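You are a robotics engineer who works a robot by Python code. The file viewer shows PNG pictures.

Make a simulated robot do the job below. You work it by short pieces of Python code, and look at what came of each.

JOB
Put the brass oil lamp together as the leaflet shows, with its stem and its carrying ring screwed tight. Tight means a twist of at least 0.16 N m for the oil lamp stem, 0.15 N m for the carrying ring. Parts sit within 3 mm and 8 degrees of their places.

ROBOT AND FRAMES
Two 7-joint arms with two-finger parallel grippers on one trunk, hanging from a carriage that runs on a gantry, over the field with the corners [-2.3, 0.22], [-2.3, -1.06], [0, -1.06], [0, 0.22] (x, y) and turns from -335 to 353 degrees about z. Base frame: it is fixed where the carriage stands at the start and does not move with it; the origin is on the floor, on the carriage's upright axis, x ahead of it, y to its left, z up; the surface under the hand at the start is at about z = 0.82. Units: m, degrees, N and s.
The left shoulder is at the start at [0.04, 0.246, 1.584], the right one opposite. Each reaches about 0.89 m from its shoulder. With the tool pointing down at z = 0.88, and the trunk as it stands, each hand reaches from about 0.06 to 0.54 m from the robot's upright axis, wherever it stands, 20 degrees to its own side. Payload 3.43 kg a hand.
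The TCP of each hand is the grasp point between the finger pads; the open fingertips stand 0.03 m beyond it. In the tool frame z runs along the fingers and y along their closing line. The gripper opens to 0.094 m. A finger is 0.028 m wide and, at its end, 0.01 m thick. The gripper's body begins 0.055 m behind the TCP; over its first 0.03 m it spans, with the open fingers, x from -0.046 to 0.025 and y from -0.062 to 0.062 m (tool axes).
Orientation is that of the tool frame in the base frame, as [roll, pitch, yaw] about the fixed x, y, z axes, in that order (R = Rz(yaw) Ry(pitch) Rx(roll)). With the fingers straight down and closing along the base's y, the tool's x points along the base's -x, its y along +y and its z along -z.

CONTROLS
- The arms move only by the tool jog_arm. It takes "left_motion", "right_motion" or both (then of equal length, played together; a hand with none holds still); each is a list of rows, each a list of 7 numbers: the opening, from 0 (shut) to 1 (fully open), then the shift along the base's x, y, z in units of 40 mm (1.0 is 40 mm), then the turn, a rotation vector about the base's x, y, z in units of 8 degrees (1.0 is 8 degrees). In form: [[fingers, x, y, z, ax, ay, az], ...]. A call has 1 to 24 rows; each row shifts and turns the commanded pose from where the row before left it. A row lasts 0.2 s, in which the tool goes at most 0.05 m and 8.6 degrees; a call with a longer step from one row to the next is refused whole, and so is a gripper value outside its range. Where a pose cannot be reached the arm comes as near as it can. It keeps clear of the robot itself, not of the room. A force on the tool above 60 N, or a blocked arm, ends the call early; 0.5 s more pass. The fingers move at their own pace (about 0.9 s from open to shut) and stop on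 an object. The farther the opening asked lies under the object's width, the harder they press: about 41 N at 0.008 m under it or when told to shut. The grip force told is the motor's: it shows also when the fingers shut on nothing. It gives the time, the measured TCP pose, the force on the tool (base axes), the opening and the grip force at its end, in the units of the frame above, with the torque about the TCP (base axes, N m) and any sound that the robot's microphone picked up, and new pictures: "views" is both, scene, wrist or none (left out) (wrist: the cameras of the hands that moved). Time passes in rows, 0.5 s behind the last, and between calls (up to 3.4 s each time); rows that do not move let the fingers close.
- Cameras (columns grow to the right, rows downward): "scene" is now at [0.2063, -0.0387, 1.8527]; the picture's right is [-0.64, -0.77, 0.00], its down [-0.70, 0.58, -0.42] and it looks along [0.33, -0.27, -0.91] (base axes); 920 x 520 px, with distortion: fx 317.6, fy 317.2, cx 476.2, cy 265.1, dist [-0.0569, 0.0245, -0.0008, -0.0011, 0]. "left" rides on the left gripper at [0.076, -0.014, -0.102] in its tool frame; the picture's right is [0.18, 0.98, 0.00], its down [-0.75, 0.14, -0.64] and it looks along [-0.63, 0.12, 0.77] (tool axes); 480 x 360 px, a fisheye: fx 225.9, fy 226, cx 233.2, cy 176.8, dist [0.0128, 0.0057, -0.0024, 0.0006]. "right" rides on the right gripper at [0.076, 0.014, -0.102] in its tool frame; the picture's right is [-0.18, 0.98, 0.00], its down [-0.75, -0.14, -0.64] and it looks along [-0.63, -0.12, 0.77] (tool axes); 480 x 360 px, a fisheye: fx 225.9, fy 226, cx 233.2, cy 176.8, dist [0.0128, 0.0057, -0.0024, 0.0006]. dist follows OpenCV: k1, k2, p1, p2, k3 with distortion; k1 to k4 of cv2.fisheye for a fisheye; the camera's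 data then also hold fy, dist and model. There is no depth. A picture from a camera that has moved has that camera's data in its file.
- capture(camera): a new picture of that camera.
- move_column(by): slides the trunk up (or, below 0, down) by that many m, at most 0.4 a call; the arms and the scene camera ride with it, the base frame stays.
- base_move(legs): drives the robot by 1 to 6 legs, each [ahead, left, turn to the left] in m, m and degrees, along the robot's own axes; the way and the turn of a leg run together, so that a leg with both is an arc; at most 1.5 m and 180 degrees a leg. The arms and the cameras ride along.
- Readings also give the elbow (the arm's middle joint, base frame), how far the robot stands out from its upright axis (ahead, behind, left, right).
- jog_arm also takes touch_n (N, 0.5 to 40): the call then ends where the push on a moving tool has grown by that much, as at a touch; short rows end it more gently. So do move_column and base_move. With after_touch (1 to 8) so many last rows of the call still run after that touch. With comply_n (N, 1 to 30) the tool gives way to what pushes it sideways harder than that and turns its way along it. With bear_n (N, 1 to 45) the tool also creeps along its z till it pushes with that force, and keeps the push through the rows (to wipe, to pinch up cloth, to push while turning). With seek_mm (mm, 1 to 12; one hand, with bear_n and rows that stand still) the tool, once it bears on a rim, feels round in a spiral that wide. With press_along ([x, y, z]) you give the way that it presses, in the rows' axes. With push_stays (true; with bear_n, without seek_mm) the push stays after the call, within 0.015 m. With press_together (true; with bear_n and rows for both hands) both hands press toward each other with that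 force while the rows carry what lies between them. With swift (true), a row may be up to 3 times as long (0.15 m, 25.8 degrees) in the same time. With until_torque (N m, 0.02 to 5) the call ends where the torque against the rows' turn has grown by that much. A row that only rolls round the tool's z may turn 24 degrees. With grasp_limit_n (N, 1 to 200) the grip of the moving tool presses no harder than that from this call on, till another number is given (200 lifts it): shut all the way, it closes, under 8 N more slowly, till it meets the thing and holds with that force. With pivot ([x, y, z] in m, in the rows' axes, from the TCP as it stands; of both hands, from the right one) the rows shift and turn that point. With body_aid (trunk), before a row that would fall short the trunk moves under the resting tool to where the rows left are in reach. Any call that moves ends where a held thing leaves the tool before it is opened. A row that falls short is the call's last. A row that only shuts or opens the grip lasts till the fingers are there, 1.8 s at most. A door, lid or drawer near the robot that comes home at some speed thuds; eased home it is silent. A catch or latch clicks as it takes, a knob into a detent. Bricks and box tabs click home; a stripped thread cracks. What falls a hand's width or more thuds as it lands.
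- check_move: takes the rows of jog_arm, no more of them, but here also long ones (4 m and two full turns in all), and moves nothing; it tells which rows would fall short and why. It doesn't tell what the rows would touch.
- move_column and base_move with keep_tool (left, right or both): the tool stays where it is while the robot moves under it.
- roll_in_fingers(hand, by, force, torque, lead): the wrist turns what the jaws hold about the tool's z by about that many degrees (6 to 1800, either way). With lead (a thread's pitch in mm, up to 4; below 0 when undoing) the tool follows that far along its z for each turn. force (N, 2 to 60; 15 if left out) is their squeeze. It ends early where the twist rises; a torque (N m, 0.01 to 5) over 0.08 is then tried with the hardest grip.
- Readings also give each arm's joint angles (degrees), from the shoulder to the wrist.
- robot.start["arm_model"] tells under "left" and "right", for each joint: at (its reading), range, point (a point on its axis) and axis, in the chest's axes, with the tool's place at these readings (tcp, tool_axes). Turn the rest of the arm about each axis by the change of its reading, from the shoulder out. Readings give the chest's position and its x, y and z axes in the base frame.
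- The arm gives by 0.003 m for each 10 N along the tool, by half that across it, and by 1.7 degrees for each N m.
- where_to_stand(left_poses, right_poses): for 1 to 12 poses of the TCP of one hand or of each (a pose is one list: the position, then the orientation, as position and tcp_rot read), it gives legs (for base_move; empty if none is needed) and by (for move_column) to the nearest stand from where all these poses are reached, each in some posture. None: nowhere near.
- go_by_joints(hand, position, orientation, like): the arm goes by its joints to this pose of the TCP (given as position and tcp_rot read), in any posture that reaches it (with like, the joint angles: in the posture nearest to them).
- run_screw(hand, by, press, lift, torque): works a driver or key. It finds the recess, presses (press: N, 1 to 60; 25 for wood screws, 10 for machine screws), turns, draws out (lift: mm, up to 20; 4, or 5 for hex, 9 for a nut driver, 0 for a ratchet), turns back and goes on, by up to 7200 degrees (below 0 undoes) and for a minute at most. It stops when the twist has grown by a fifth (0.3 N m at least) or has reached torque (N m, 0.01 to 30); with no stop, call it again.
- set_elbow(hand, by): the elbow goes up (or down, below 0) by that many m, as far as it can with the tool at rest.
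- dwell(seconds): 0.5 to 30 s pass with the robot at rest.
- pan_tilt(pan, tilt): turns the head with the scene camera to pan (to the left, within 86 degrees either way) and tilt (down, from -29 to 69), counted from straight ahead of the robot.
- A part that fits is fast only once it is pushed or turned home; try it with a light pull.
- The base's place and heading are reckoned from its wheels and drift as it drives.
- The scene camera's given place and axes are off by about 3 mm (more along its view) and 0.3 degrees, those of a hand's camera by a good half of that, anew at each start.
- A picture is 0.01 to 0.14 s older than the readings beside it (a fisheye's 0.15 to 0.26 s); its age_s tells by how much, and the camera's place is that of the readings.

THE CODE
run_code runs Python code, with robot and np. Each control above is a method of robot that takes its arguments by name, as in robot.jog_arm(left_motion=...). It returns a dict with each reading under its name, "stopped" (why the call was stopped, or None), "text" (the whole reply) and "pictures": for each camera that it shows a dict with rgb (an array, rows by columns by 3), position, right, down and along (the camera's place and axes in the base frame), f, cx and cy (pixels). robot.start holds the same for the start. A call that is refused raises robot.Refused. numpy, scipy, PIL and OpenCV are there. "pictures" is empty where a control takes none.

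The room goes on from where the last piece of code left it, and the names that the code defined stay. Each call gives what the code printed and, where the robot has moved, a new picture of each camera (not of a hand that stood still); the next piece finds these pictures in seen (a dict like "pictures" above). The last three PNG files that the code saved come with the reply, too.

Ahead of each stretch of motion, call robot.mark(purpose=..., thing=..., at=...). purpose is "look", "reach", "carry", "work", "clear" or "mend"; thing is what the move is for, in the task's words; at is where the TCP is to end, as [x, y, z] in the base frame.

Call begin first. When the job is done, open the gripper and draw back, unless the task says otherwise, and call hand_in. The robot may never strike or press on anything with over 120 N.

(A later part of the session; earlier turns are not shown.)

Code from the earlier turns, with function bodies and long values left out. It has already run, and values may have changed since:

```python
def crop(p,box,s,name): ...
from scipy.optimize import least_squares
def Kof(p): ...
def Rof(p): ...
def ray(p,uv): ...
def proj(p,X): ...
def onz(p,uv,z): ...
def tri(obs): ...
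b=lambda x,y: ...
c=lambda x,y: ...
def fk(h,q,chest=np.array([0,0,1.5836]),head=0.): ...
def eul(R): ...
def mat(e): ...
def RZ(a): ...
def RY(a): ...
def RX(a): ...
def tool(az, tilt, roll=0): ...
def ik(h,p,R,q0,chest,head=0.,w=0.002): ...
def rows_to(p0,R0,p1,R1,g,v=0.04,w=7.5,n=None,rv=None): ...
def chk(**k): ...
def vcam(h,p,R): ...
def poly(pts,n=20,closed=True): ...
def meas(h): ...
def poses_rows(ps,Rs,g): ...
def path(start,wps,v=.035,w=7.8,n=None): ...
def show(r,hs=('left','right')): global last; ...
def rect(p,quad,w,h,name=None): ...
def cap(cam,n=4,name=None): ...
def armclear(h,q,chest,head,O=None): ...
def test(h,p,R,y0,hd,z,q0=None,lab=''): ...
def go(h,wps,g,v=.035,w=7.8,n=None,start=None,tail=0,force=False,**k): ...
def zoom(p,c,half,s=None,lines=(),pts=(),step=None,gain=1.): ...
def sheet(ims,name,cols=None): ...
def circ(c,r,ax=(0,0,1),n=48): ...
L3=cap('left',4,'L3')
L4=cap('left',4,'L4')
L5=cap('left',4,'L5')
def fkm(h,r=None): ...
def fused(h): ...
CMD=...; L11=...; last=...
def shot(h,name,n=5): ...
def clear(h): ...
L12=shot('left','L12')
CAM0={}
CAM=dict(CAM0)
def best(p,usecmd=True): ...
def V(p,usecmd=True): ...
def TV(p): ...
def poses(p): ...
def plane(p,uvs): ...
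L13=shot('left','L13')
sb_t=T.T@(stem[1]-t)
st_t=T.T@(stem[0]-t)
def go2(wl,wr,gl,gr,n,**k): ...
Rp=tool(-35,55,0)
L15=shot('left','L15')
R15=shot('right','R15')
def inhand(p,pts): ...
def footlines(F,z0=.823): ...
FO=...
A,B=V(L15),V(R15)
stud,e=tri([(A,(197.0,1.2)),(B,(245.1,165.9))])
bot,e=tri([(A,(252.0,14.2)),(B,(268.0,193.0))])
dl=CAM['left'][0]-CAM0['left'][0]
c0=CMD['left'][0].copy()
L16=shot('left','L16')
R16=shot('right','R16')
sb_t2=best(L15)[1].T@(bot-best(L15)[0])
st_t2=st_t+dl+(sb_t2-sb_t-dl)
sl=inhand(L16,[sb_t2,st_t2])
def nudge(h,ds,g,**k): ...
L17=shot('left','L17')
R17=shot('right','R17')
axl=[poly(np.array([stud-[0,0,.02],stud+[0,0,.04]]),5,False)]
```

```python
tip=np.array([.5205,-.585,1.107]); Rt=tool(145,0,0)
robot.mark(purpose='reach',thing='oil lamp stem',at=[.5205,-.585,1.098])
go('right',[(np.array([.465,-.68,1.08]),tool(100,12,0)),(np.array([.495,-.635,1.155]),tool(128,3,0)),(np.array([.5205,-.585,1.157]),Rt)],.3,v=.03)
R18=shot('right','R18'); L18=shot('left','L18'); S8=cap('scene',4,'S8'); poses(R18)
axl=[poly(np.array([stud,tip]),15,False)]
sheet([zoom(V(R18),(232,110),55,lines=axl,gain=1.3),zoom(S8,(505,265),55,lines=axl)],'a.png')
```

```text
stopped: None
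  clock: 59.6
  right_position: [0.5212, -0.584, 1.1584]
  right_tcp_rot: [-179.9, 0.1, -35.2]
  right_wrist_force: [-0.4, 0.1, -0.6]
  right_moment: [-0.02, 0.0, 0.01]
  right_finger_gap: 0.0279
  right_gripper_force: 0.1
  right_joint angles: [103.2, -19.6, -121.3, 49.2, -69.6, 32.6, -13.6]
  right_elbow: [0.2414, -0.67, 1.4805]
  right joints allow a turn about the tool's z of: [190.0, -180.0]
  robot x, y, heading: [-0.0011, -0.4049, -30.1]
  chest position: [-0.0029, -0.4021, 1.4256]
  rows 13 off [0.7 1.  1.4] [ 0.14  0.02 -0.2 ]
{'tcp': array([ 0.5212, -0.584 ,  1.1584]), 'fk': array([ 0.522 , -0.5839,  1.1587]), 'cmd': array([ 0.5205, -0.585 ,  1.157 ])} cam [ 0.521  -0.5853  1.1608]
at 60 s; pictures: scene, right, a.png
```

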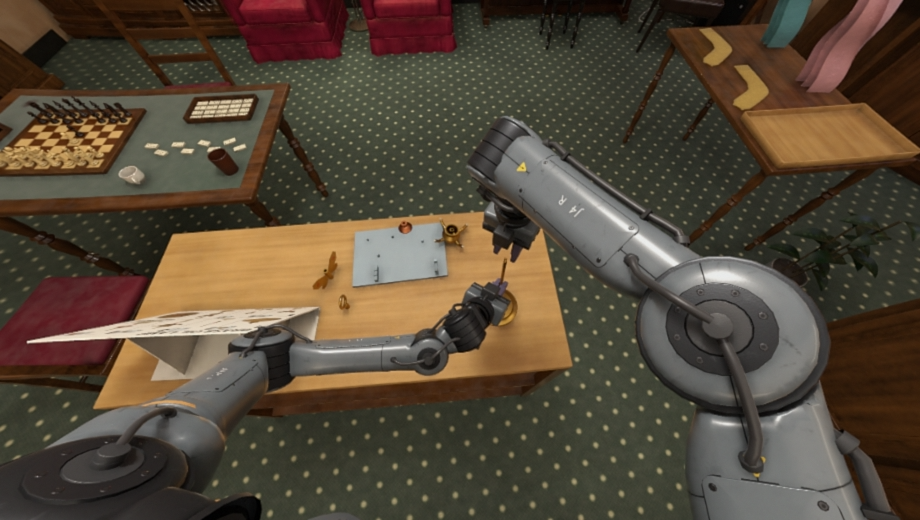

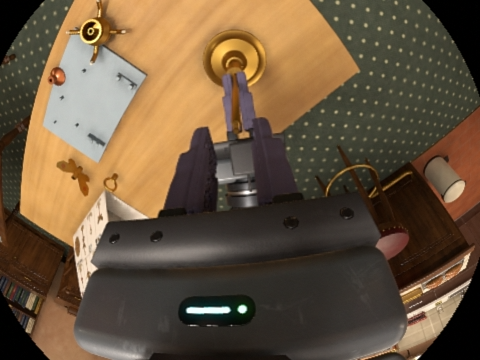

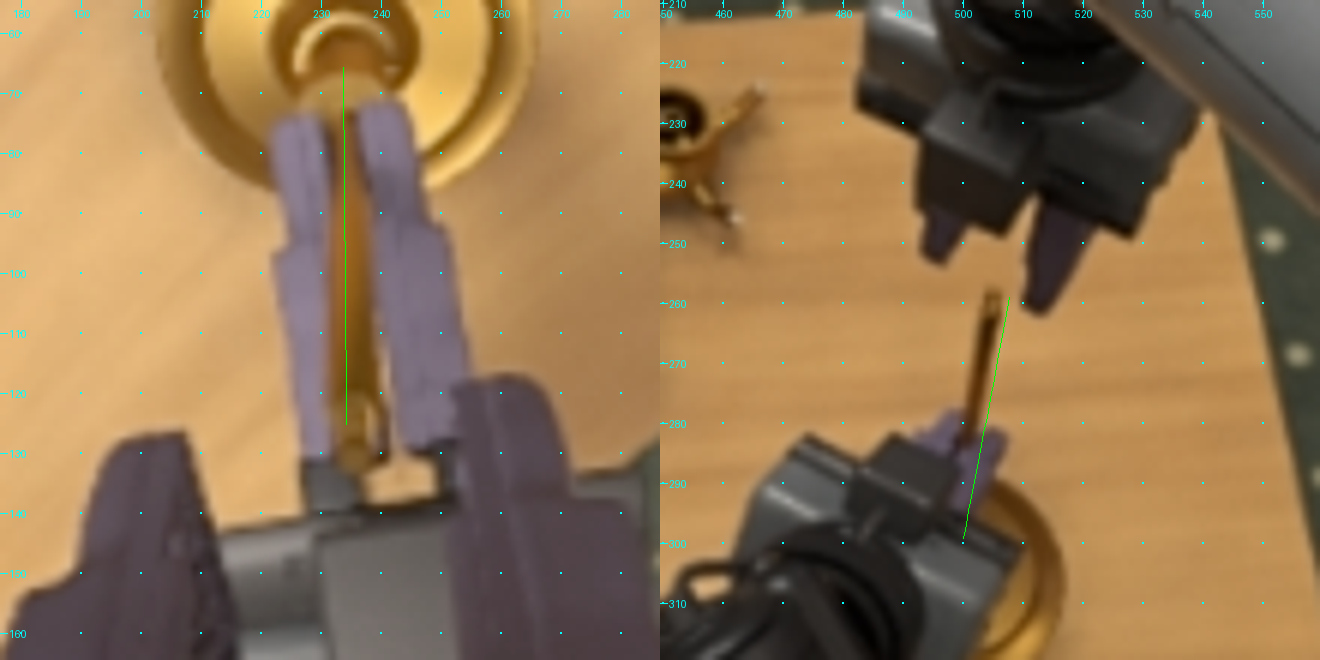

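```python
go('right',[(np.array([.5185,-.585,1.099]),Rt)],.22,v=.02,tail=1)
R19=shot('right','R19'); poses(R19)
sheet([zoom(V(R19),(235,150),55,lines=axl,gain=1.6),zoom(V(R19),(235,75),55,lines=axl+footlines(stud[:2],.822),gain=1.3)],'a.png')
```

```text
stopped: None
  clock: 60.5
  right_position: [0.5194, -0.5815, 1.0989]
  right_tcp_rot: [-179.8, 0.1, -35.1]
  right_wrist_force: [-0.2, -1.0, -0.3]
  right_moment: [0.01, -0.01, 0.03]
  right_finger_gap: 0.0211
  right_gripper_force: 0.0
  right_joint angles: [96.7, -20.5, -123.9, 47.0, -65.9, 28.8, -13.1]
  right_elbow: [0.245, -0.667, 1.4422]
  right joints allow a turn about the tool's z of: [200.0, -180.0]
  robot x, y, heading: [-0.0011, -0.4048, -30.1]
  chest position: [-0.0028, -0.4019, 1.4257]
  rows 4 off [ 0.9  3.5 -0.1] [ 0.22 -0.03 -0.1 ]
{'tcp': array([ 0.5194, -0.5815,  1.0989]), 'fk': array([ 0.5202, -0.5828,  1.1002]), 'cmd': array([ 0.5185, -0.585 ,  1.099 ])} cam [ 0.5191 -0.5828  1.1005]
at 61 s; pictures: scene, right, a.png
```

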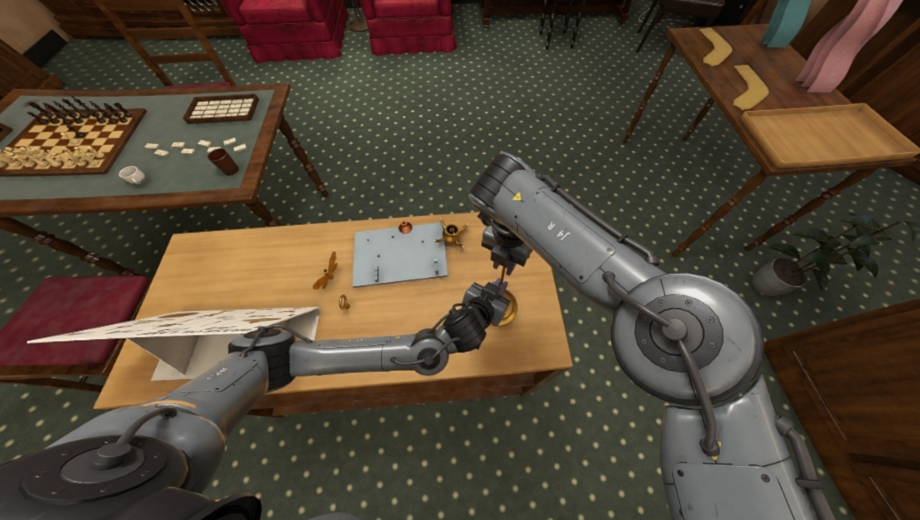

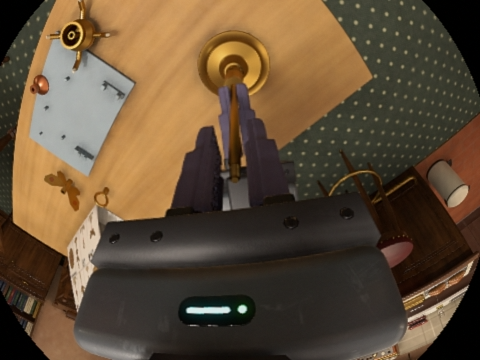

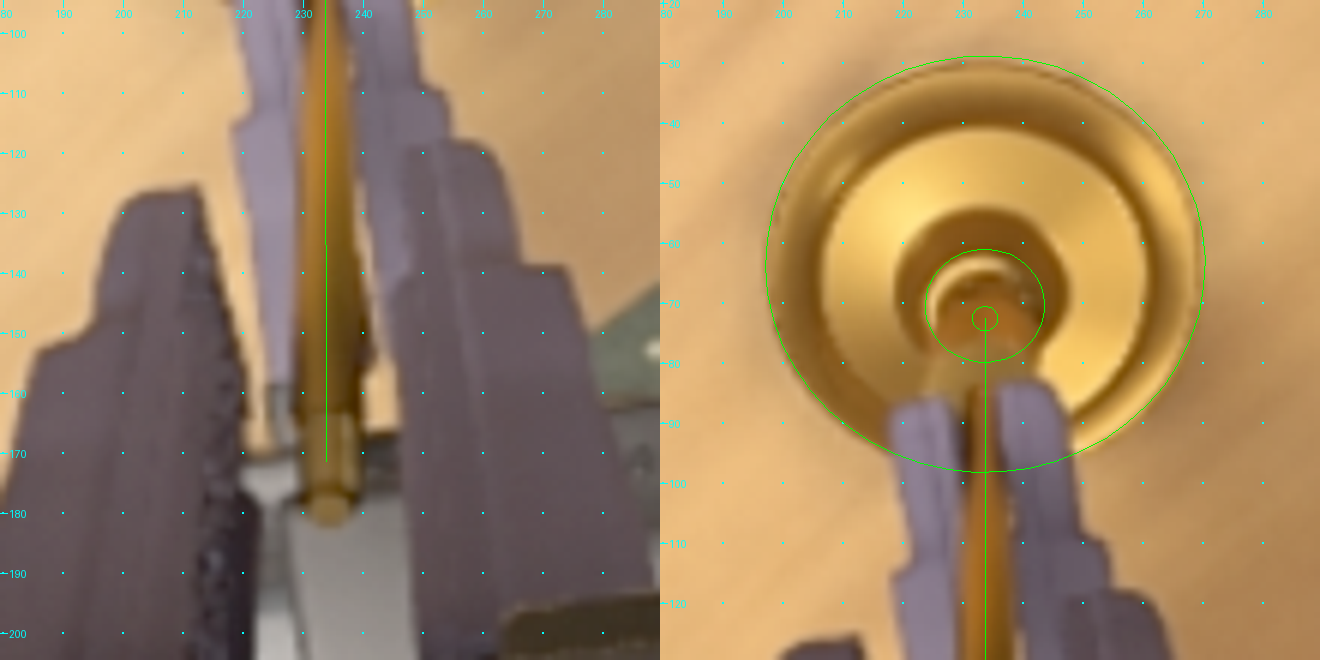

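```python
for uc in(True,False):
    X,e=tri([(V(R18,uc),(235.4,130.4)),(V(R19,uc),(234.6,179.7))]); t,T=best(R19,uc)
    print(X,e,T.T@(X-t),t, 'foot',onz(V(R19,uc),(233.7,63.3),.826))
S9=cap('scene',4,'S9')
sheet([zoom(S9,(503,270),30,gain=1.6),zoom(V(shot('left','L19')),(235,150),55,gain=2)],'a.png')
```

```text
[ 0.5186 -0.5838  1.1113] [-0.4 -0.   0.3  0. ] [-0.0002  0.001  -0.0117] [ 0.5193 -0.5831  1.0996] foot [ 0.5211 -0.5851  0.826 ]
[ 0.5189 -0.5833  1.1117] [-0.7  0.   0.5 -0. ] [-0.      0.0011 -0.0119] [ 0.5196 -0.5824  1.0998] foot [ 0.5214 -0.5842  0.826 ]
at 61 s; pictures: a.png
```

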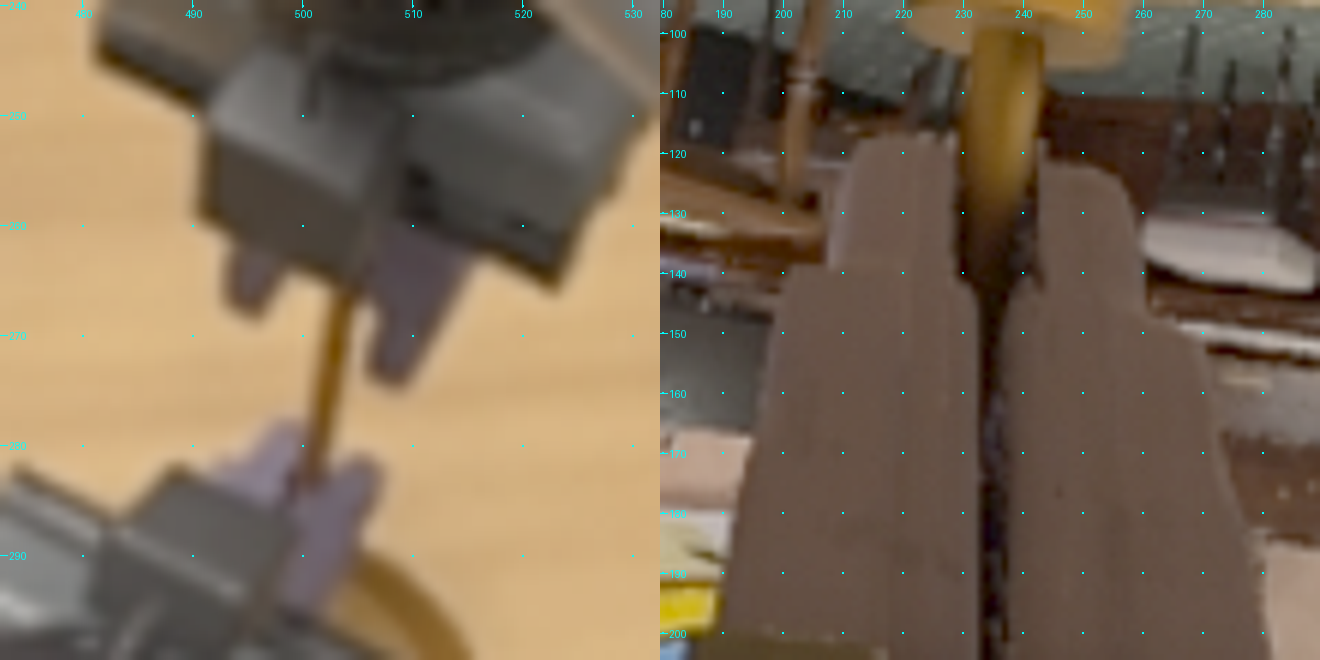

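```python
r=robot.jog_arm(right_motion=[[.22,.25/40,-1.4/40,0,0,0,0],[0,0,0,0,0,0,0]],grasp_limit_n=25); show(r)
CMD['right'][0]=CMD['right'][0]+[.00025,-.0014,0]
if .003<r['right_finger_gap']<.012:
    Rw=tool(-30,47,0); pw=CMD['left'][0]+[-.045,.04,-.01]
    robot.mark(purpose='clear',thing='oil lamp stem',at=pw.tolist())
    rows=[[.3,0,0,0,0,0,0]]+poses_rows(*path(CMD['left'],[(pw,Rw)],n=3),.3)
    r=robot.jog_arm(left_motion=rows); show(r); CMD['left']=[pw,Rw]; print(clear('left'))
    L20=shot('left','L20'); R20=shot('right','R20')
    sheet([zoom(V(L20),proj(V(L20),stud),33,lines=axl,gain=1.3),zoom(V(R20),(235,130),82,lines=axl,gain=1.3)],'a.png')
```

```text
stopped: None
  clock: 61.6
  left_position: [0.5032, -0.5727, 0.9857]
  left_tcp_rot: [180.0, 54.6, 145.2]
  left_wrist_force: [3.3, 1.9, -3.8]
  left_moment: [0.0, -0.01, 0.03]
  left_finger_gap: 0.007
  left_gripper_force: 41.0
  left_joint angles: [20.7, 31.8, -66.0, 102.7, 30.9, -53.2, 39.0]
  left_elbow: [0.3348, -0.133, 1.1499]
  right_position: [0.5188, -0.5854, 1.0989]
  right_tcp_rot: [-179.8, 0.1, -35.1]
  right_wrist_force: [1.2, 0.3, -0.2]
  right_moment: [-0.05, 0.05, -0.05]
  right_finger_gap: 0.0077
  right_gripper_force: 16.8
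  right_joint angles: [96.7, -20.3, -123.9, 47.1, -65.9, 28.8, -13.2]
  right_elbow: [0.2476, -0.671, 1.4431]
  right joints allow a turn about the tool's z of: [200.0, -180.0]
  robot x, y, heading: [-0.0011, -0.4049, -30.1]
  chest position: [-0.0028, -0.4019, 1.4256]
stopped: None
  clock: 63.3
  left_position: [0.457, -0.5333, 0.9768]
  left_tcp_rot: [179.8, 47.1, 150.0]
  left_wrist_force: [0.2, -0.5, -0.9]
  left_moment: [0.04, 0.02, -0.01]
  left_finger_gap: 0.028
  left_gripper_force: 0.0
  left_joint angles: [17.3, 33.6, -69.4, 109.7, 40.9, -63.0, 34.5]
  left_elbow: [0.3236, -0.1168, 1.142]
  right_position: [0.519, -0.5853, 1.0988]
  right_tcp_rot: [-179.8, 0.1, -35.1]
  right_wrist_force: [1.6, 3.3, 0.5]
  right_moment: [-0.03, 0.05, -0.03]
  right_finger_gap: 0.0073
  right_gripper_force: 32.8
  right_joint angles: [96.7, -20.5, -124.1, 46.8, -65.9, 29.0, -13.3]
  right_elbow: [0.2453, -0.6668, 1.4457]
  left joints allow a turn about the tool's z of: [360.0, -160.0]
  robot x, y, heading: [-0.0011, -0.4048, -30.1]
  chest position: [-0.0028, -0.4019, 1.4256]
0.116
at 63 s; pictures: scene, right, left, a.png
```

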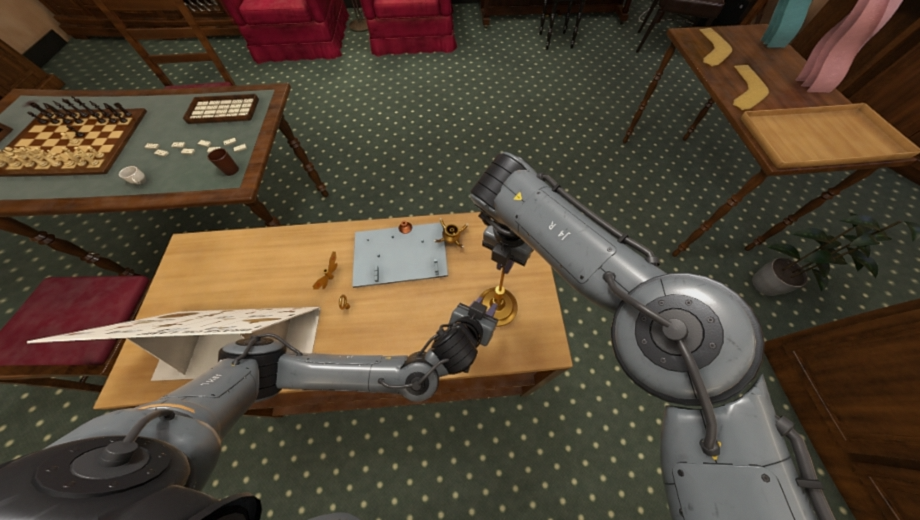

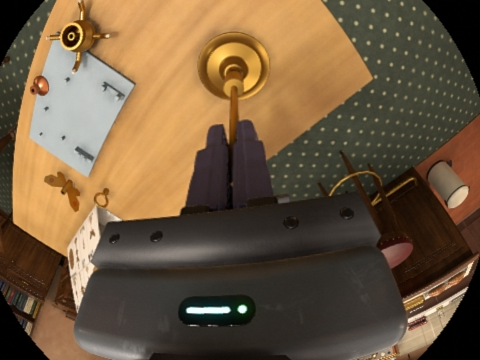

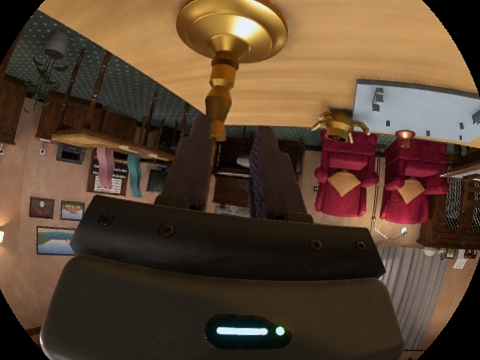

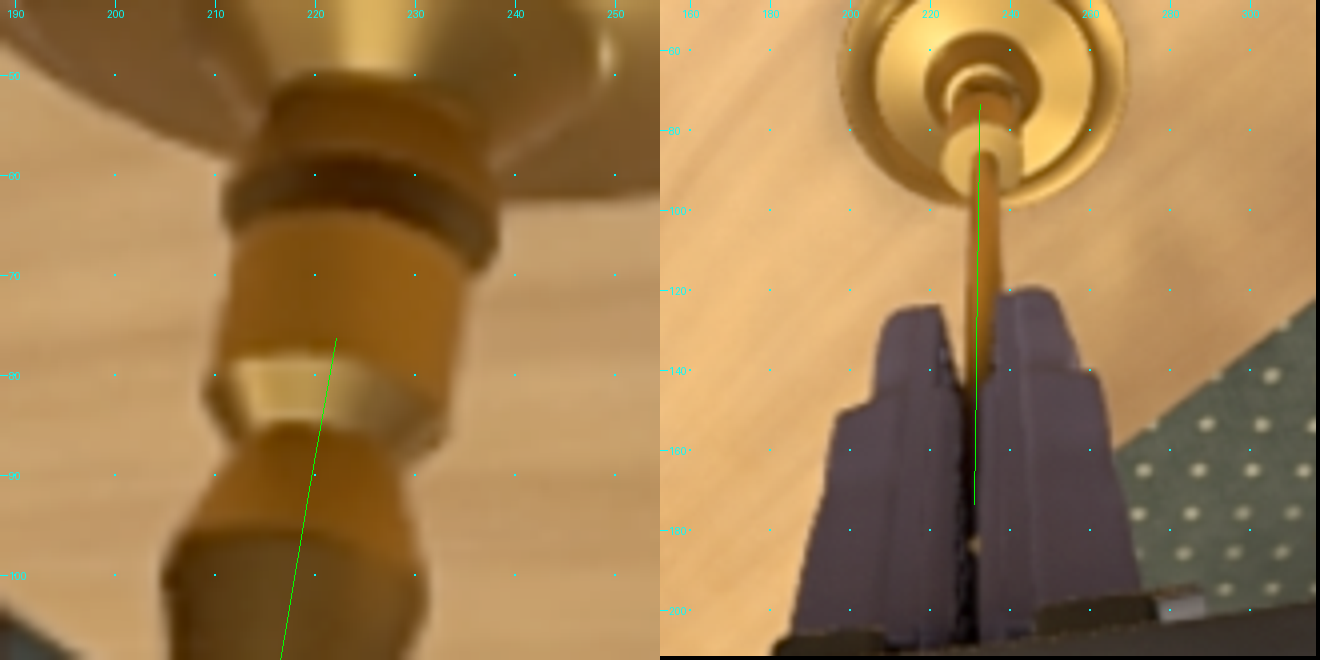

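```python
robot.mark(purpose='work',thing='oil lamp stem',at=[.519,-.585,1.095])
rows=[[0,0,0,0,0,0,-21/8]]*9
chk(right_motion=rows)
r=robot.jog_arm(right_motion=rows,bear_n=4,until_torque=.22); show(r,('right',))
L21=shot('left','L21')
sheet([zoom(V(p),(222,76),33,lines=axl,gain=1.3) for p in(L20,L21)],'a.png')
```

```text
every row is in reach
stopped: None
  clock: 65.7
  right_position: [0.5182, -0.5843, 1.1004]
  right_tcp_rot: [-179.9, -0.4, 135.7]
  right_wrist_force: [-2.5, 3.8, 2.3]
  right_moment: [0.22, 0.05, 0.0]
  right_finger_gap: 0.0073
  right_gripper_force: 33.3
  right_joint angles: [84.5, -21.2, -93.4, 29.4, -85.1, -1.1, 154.9]
  right_elbow: [0.2484, -0.658, 1.3949]
  right joints allow a turn about the tool's z of: [10.0, -360.0]
  robot x, y, heading: [-0.0011, -0.4048, -30.1]
  chest position: [-0.0031, -0.4019, 1.4257]
at 66 s; pictures: scene, right, a.png
```

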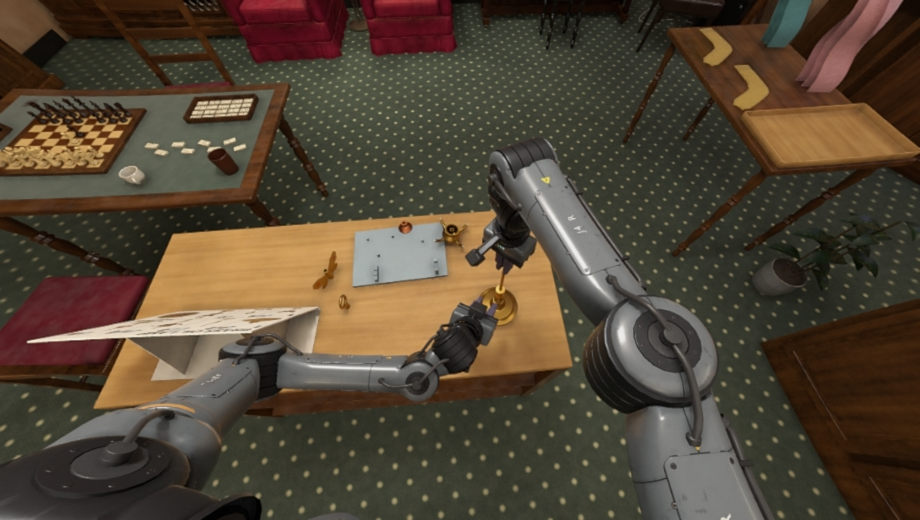

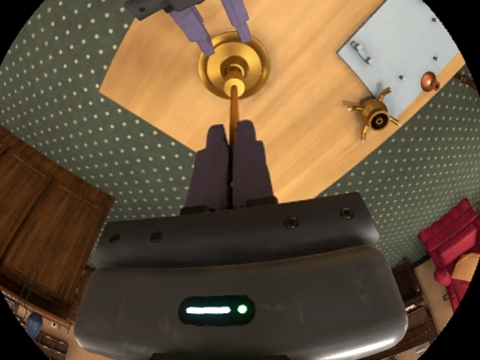

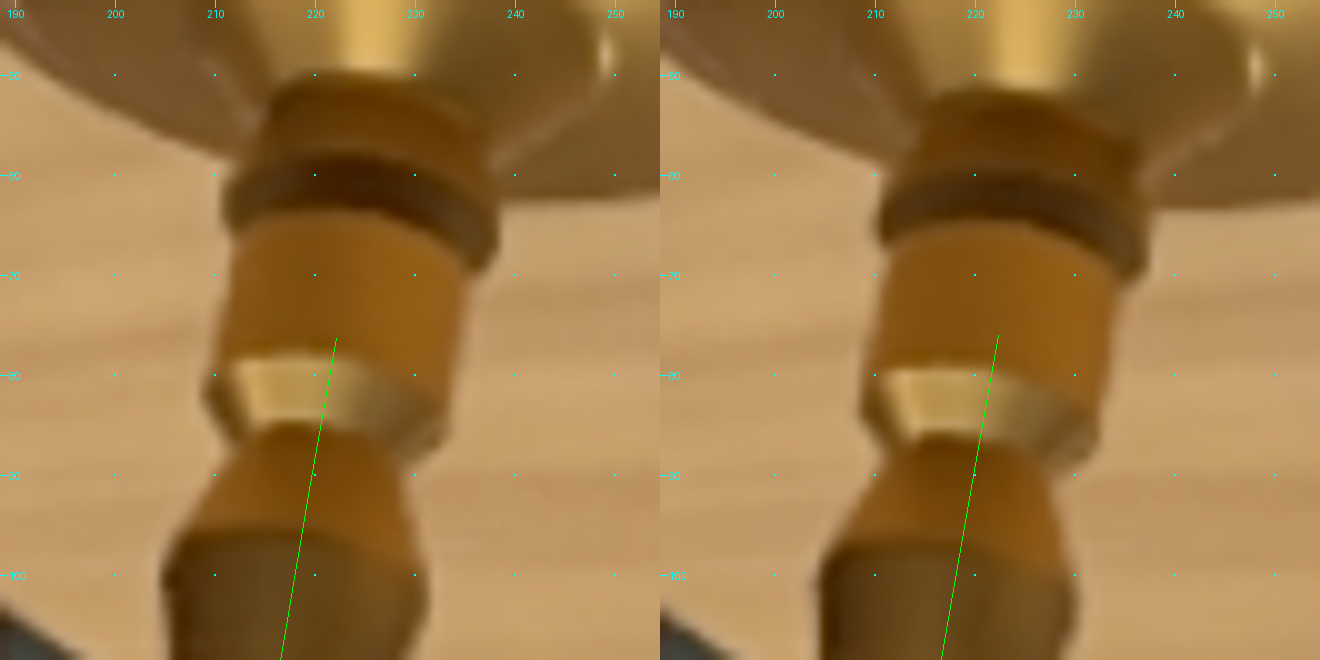

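```python
r=robot.roll_in_fingers(hand='right',by=540,force=20,torque=.25,lead=1.25); show(r,('right',))
L22=shot('left','L22')
sheet([zoom(V(p),(222,76),22,gain=1.3) for p in(L20,L22)],'a.png')
```

```text
stopped: the arm has no room for the strokes
  clock: 84.6
  right_position: [0.5184, -0.5842, 1.0985]
  right_tcp_rot: [-179.8, -0.5, 118.0]
  right_wrist_force: [-3.1, -1.3, 0.7]
  right_moment: [0.05, -0.07, 0.04]
  right_finger_gap: 0.008
  right_gripper_force: 19.1
  right_joint angles: [84.6, -21.8, -94.2, 28.2, -84.8, 0.0, 172.0]
  right_elbow: [0.246, -0.6486, 1.3943]
  robot x, y, heading: [-0.0011, -0.4049, -30.1]
  chest position: [-0.0032, -0.4023, 1.4257]
  fingers rolled: 3.0
  strokes: 5
  stopped: the arm has no room for the strokes
at 85 s; pictures: scene, right, a.png
```

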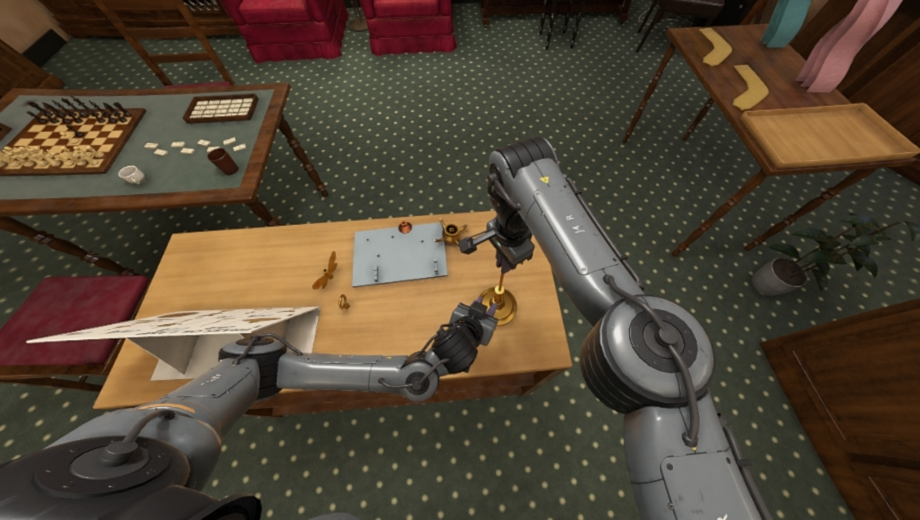

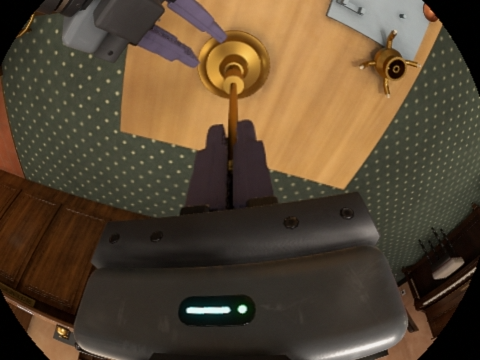

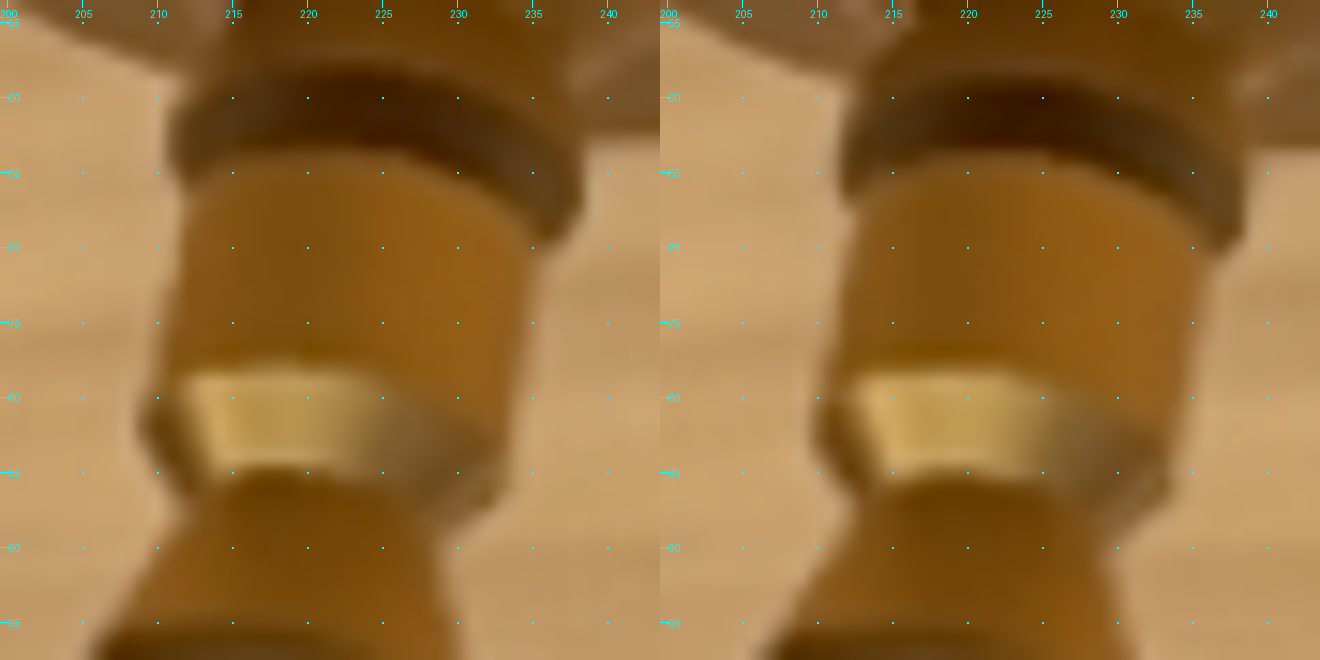

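```python
def roll(g,deg,step=23,d=(0,0,0)):
    n=int(np.ceil(abs(deg)/step)); return [[g,*(np.array(d)/40/n).tolist(),0,0,-deg/n/8]]*n
r=robot.jog_arm(right_motion=[[.2,0,0,0,0,0,0]]+roll(.2,-235)); show(r,('right',))
R23=shot('right','R23',3)
r=robot.jog_arm(right_motion=roll(.2,-90)); show(r,('right',))
R24=shot('right','R24',3); L24=shot('left','L24')
zl=[poly(np.array([[0,0,.28],[0,0,-.012]]),15,False)]
sheet([zoom(TV(R23),(233,160),33,lines=zl,gain=1.5),zoom(TV(R24),(233,160),33,lines=zl,gain=1.5),zoom(V(L24),(222,76),22,gain=1.3)],'a.png',2)
```

```text
stopped: None
  clock: 88.0
  right_position: [0.5187, -0.5837, 1.0987]
  right_tcp_rot: [-180.0, -0.3, -7.0]
  right_wrist_force: [-0.3, 1.2, -0.5]
  right_moment: [0.0, -0.02, 0.0]
  right_finger_gap: 0.0186
  right_gripper_force: 0.0
  right_joint angles: [97.9, -20.6, -126.2, 48.7, -63.3, 30.3, -38.9]
  right_elbow: [0.2468, -0.6687, 1.4482]
  right joints allow a turn about the tool's z of: [230.0, -150.0]
  robot x, y, heading: [-0.0011, -0.4049, -30.1]
  chest position: [-0.0029, -0.4022, 1.426]
stopped: None
  clock: 89.2
  right_position: [0.5186, -0.5837, 1.0988]
  right_tcp_rot: [-180.0, -0.3, 82.9]
  right_wrist_force: [0.1, -0.6, -0.7]
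  right_moment: [-0.02, -0.03, -0.01]
  right_finger_gap: 0.0186
  right_gripper_force: 0.0
  right_joint angles: [98.6, -20.8, -127.6, 49.1, -61.9, 32.0, -127.5]
  right_elbow: [0.2466, -0.6652, 1.4512]
  right joints allow a turn about the tool's z of: [320.0, -60.0]
  robot x, y, heading: [-0.0011, -0.4049, -30.1]
  chest position: [-0.0029, -0.4023, 1.4253]
at 89 s; pictures: scene, right, a.png
```

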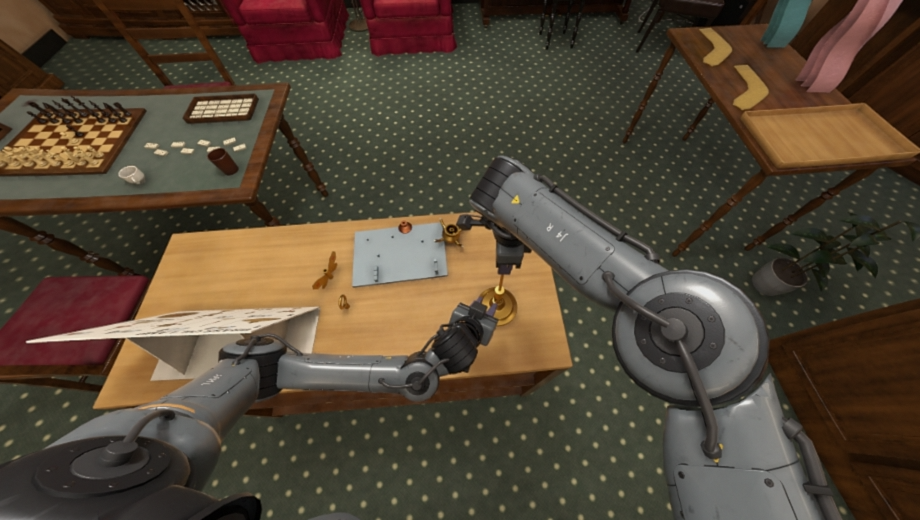

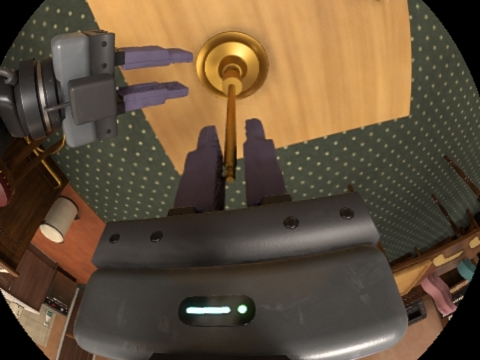

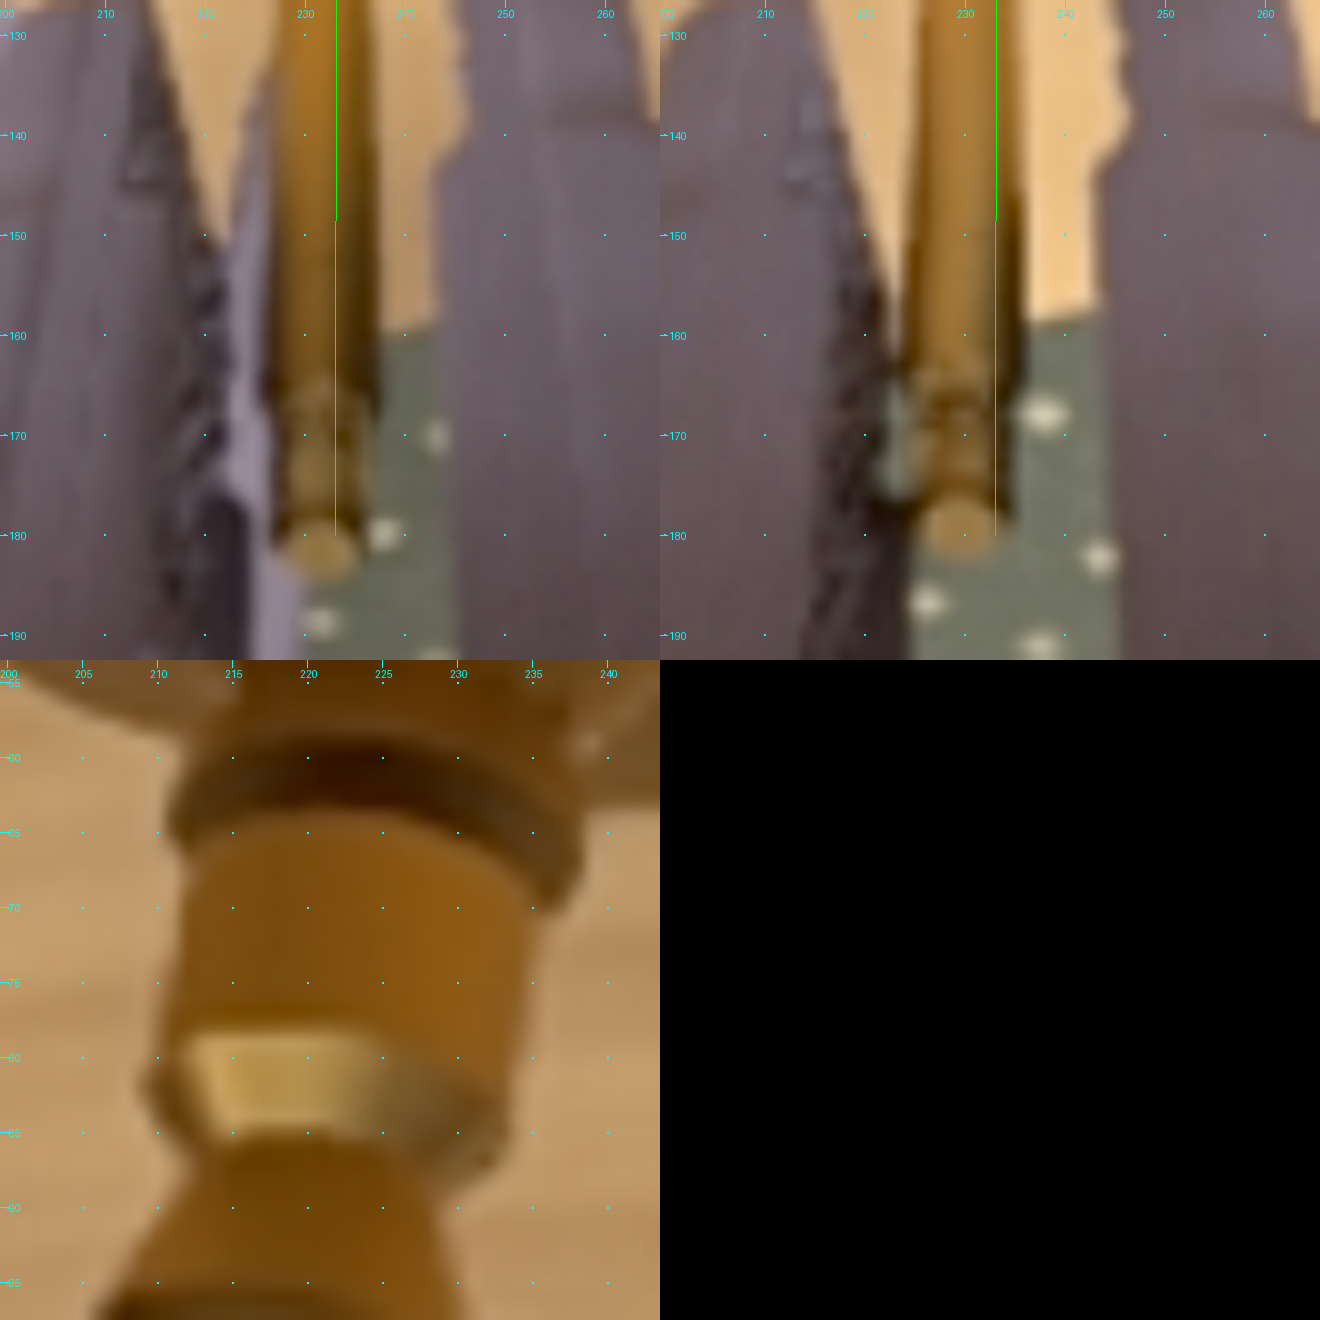

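```python
r=robot.jog_arm(right_motion=[[.2,-1.2/40,.35/40,0,-.3/8,.04/8,0],[0,0,0,0,0,0,0]],grasp_limit_n=18); print(r['right_finger_gap'],r['right_gripper_force'],r['right_wrist_force'],r['right_moment'])
r=robot.jog_arm(right_motion=roll(0,280,20,d=(0,0,-1)),until_torque=.12); show(r,('right',))
L25=shot('left','L25')
sheet([zoom(V(p),(222,76),22,gain=1.3) for p in(L24,L25)],'a.png')
```

```text
0.0079 34.2 [-2.4, 0.1, 0.3] [-0.05, -0.02, -0.02]
stopped: None
  clock: 94.0
  right_position: [0.52, -0.5825, 1.0977]
  right_tcp_rot: [-179.9, -0.1, 162.8]
  right_wrist_force: [1.6, 1.2, 0.4]
  right_moment: [-0.04, 0.08, 0.02]
  right_finger_gap: 0.0076
  right_gripper_force: 33.1
  right_joint angles: [92.0, -20.3, -114.6, 40.8, -74.3, 20.1, 140.7]
  right_elbow: [0.246, -0.6647, 1.4223]
  right joints allow a turn about the tool's z of: [40.0, -340.0]
  robot x, y, heading: [-0.0011, -0.4049, -30.1]
  chest position: [-0.0027, -0.402, 1.4255]
at 94 s; pictures: scene, right, a.png
```

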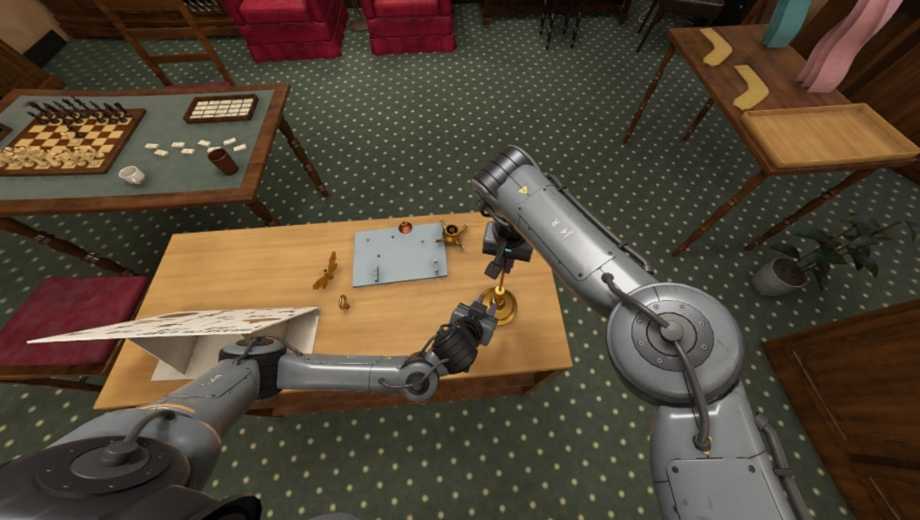

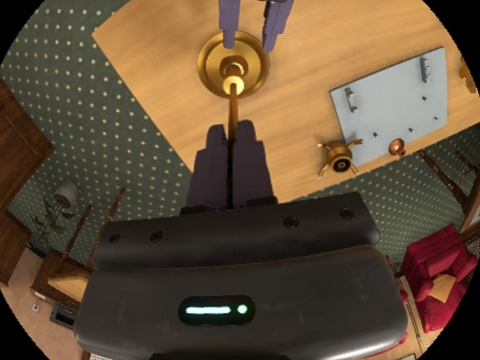

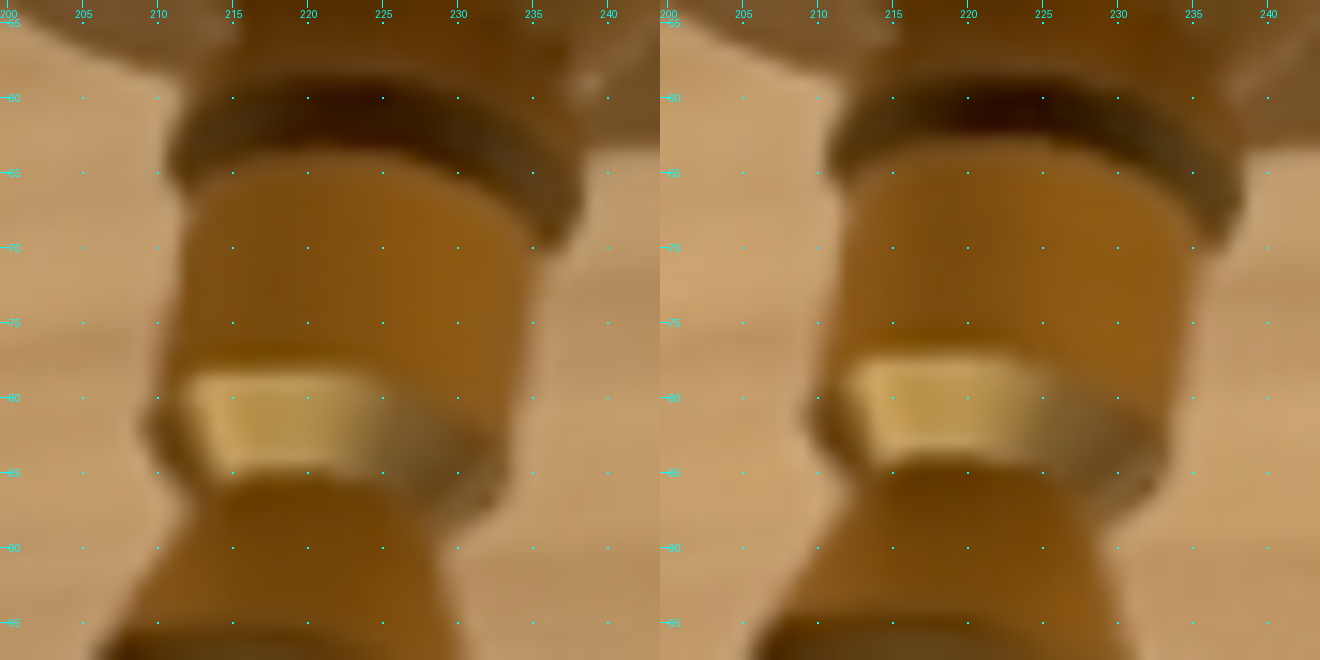

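```python
ims=[]
for i in range(4):
    r=robot.jog_arm(right_motion=[[.2,0,0,0,0,0,0]]+roll(.2,-300)+[[0,0,0,0,0,0,0]])
    if r['stopped']: print(r['text']); break
    r=robot.jog_arm(right_motion=roll(0,300,20,d=(0,0,-1.05)),until_torque=.12); last={**last,**r}
    print(i,r['stopped'],r['right_position'],r['right_tcp_rot'],r['right_wrist_force'],r['right_moment'],r['right_gripper_force'],r['right_joint angles'])
    p=shot('left','L26_%d'%i); ims.append(zoom(V(p),(222,76),22,gain=1.3))
    if r['stopped'] or abs(r['right_moment'][2])>.09: print(r['text']); break
sheet(ims,'a.png',2)
```

```text
0 None [0.5197, -0.5839, 1.0959] [179.7, -0.2, 162.7] [2.1, 2.2, 0.0] [-0.06, -0.11, 0.01] 32.9 [91.9, -20.3, -114.7, 40.9, -74.1, 20.3, 140.8]
1 None [0.5196, -0.5839, 1.0952] [179.9, 0.1, 162.7] [2.8, 1.8, 0.1] [0.03, 0.01, 0.04] 16.3 [89.8, -20.4, -111.2, 38.5, -76.2, 16.3, 138.1]
2 None [0.5196, -0.5838, 1.0942] [180.0, 0.1, 162.4] [4.3, 1.1, 1.9] [0.05, 0.05, 0.01] 33.2 [90.6, -20.5, -113.0, 39.4, -75.1, 18.0, 139.5]
3 None [0.5186, -0.5835, 1.092] [179.9, -0.2, 163.0] [0.0, 1.8, 0.9] [0.0, 0.01, 0.03] 19.2 [90.7, -20.6, -113.7, 39.4, -74.9, 18.9, 139.2]
at 127 s; pictures: scene, right, a.png
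```

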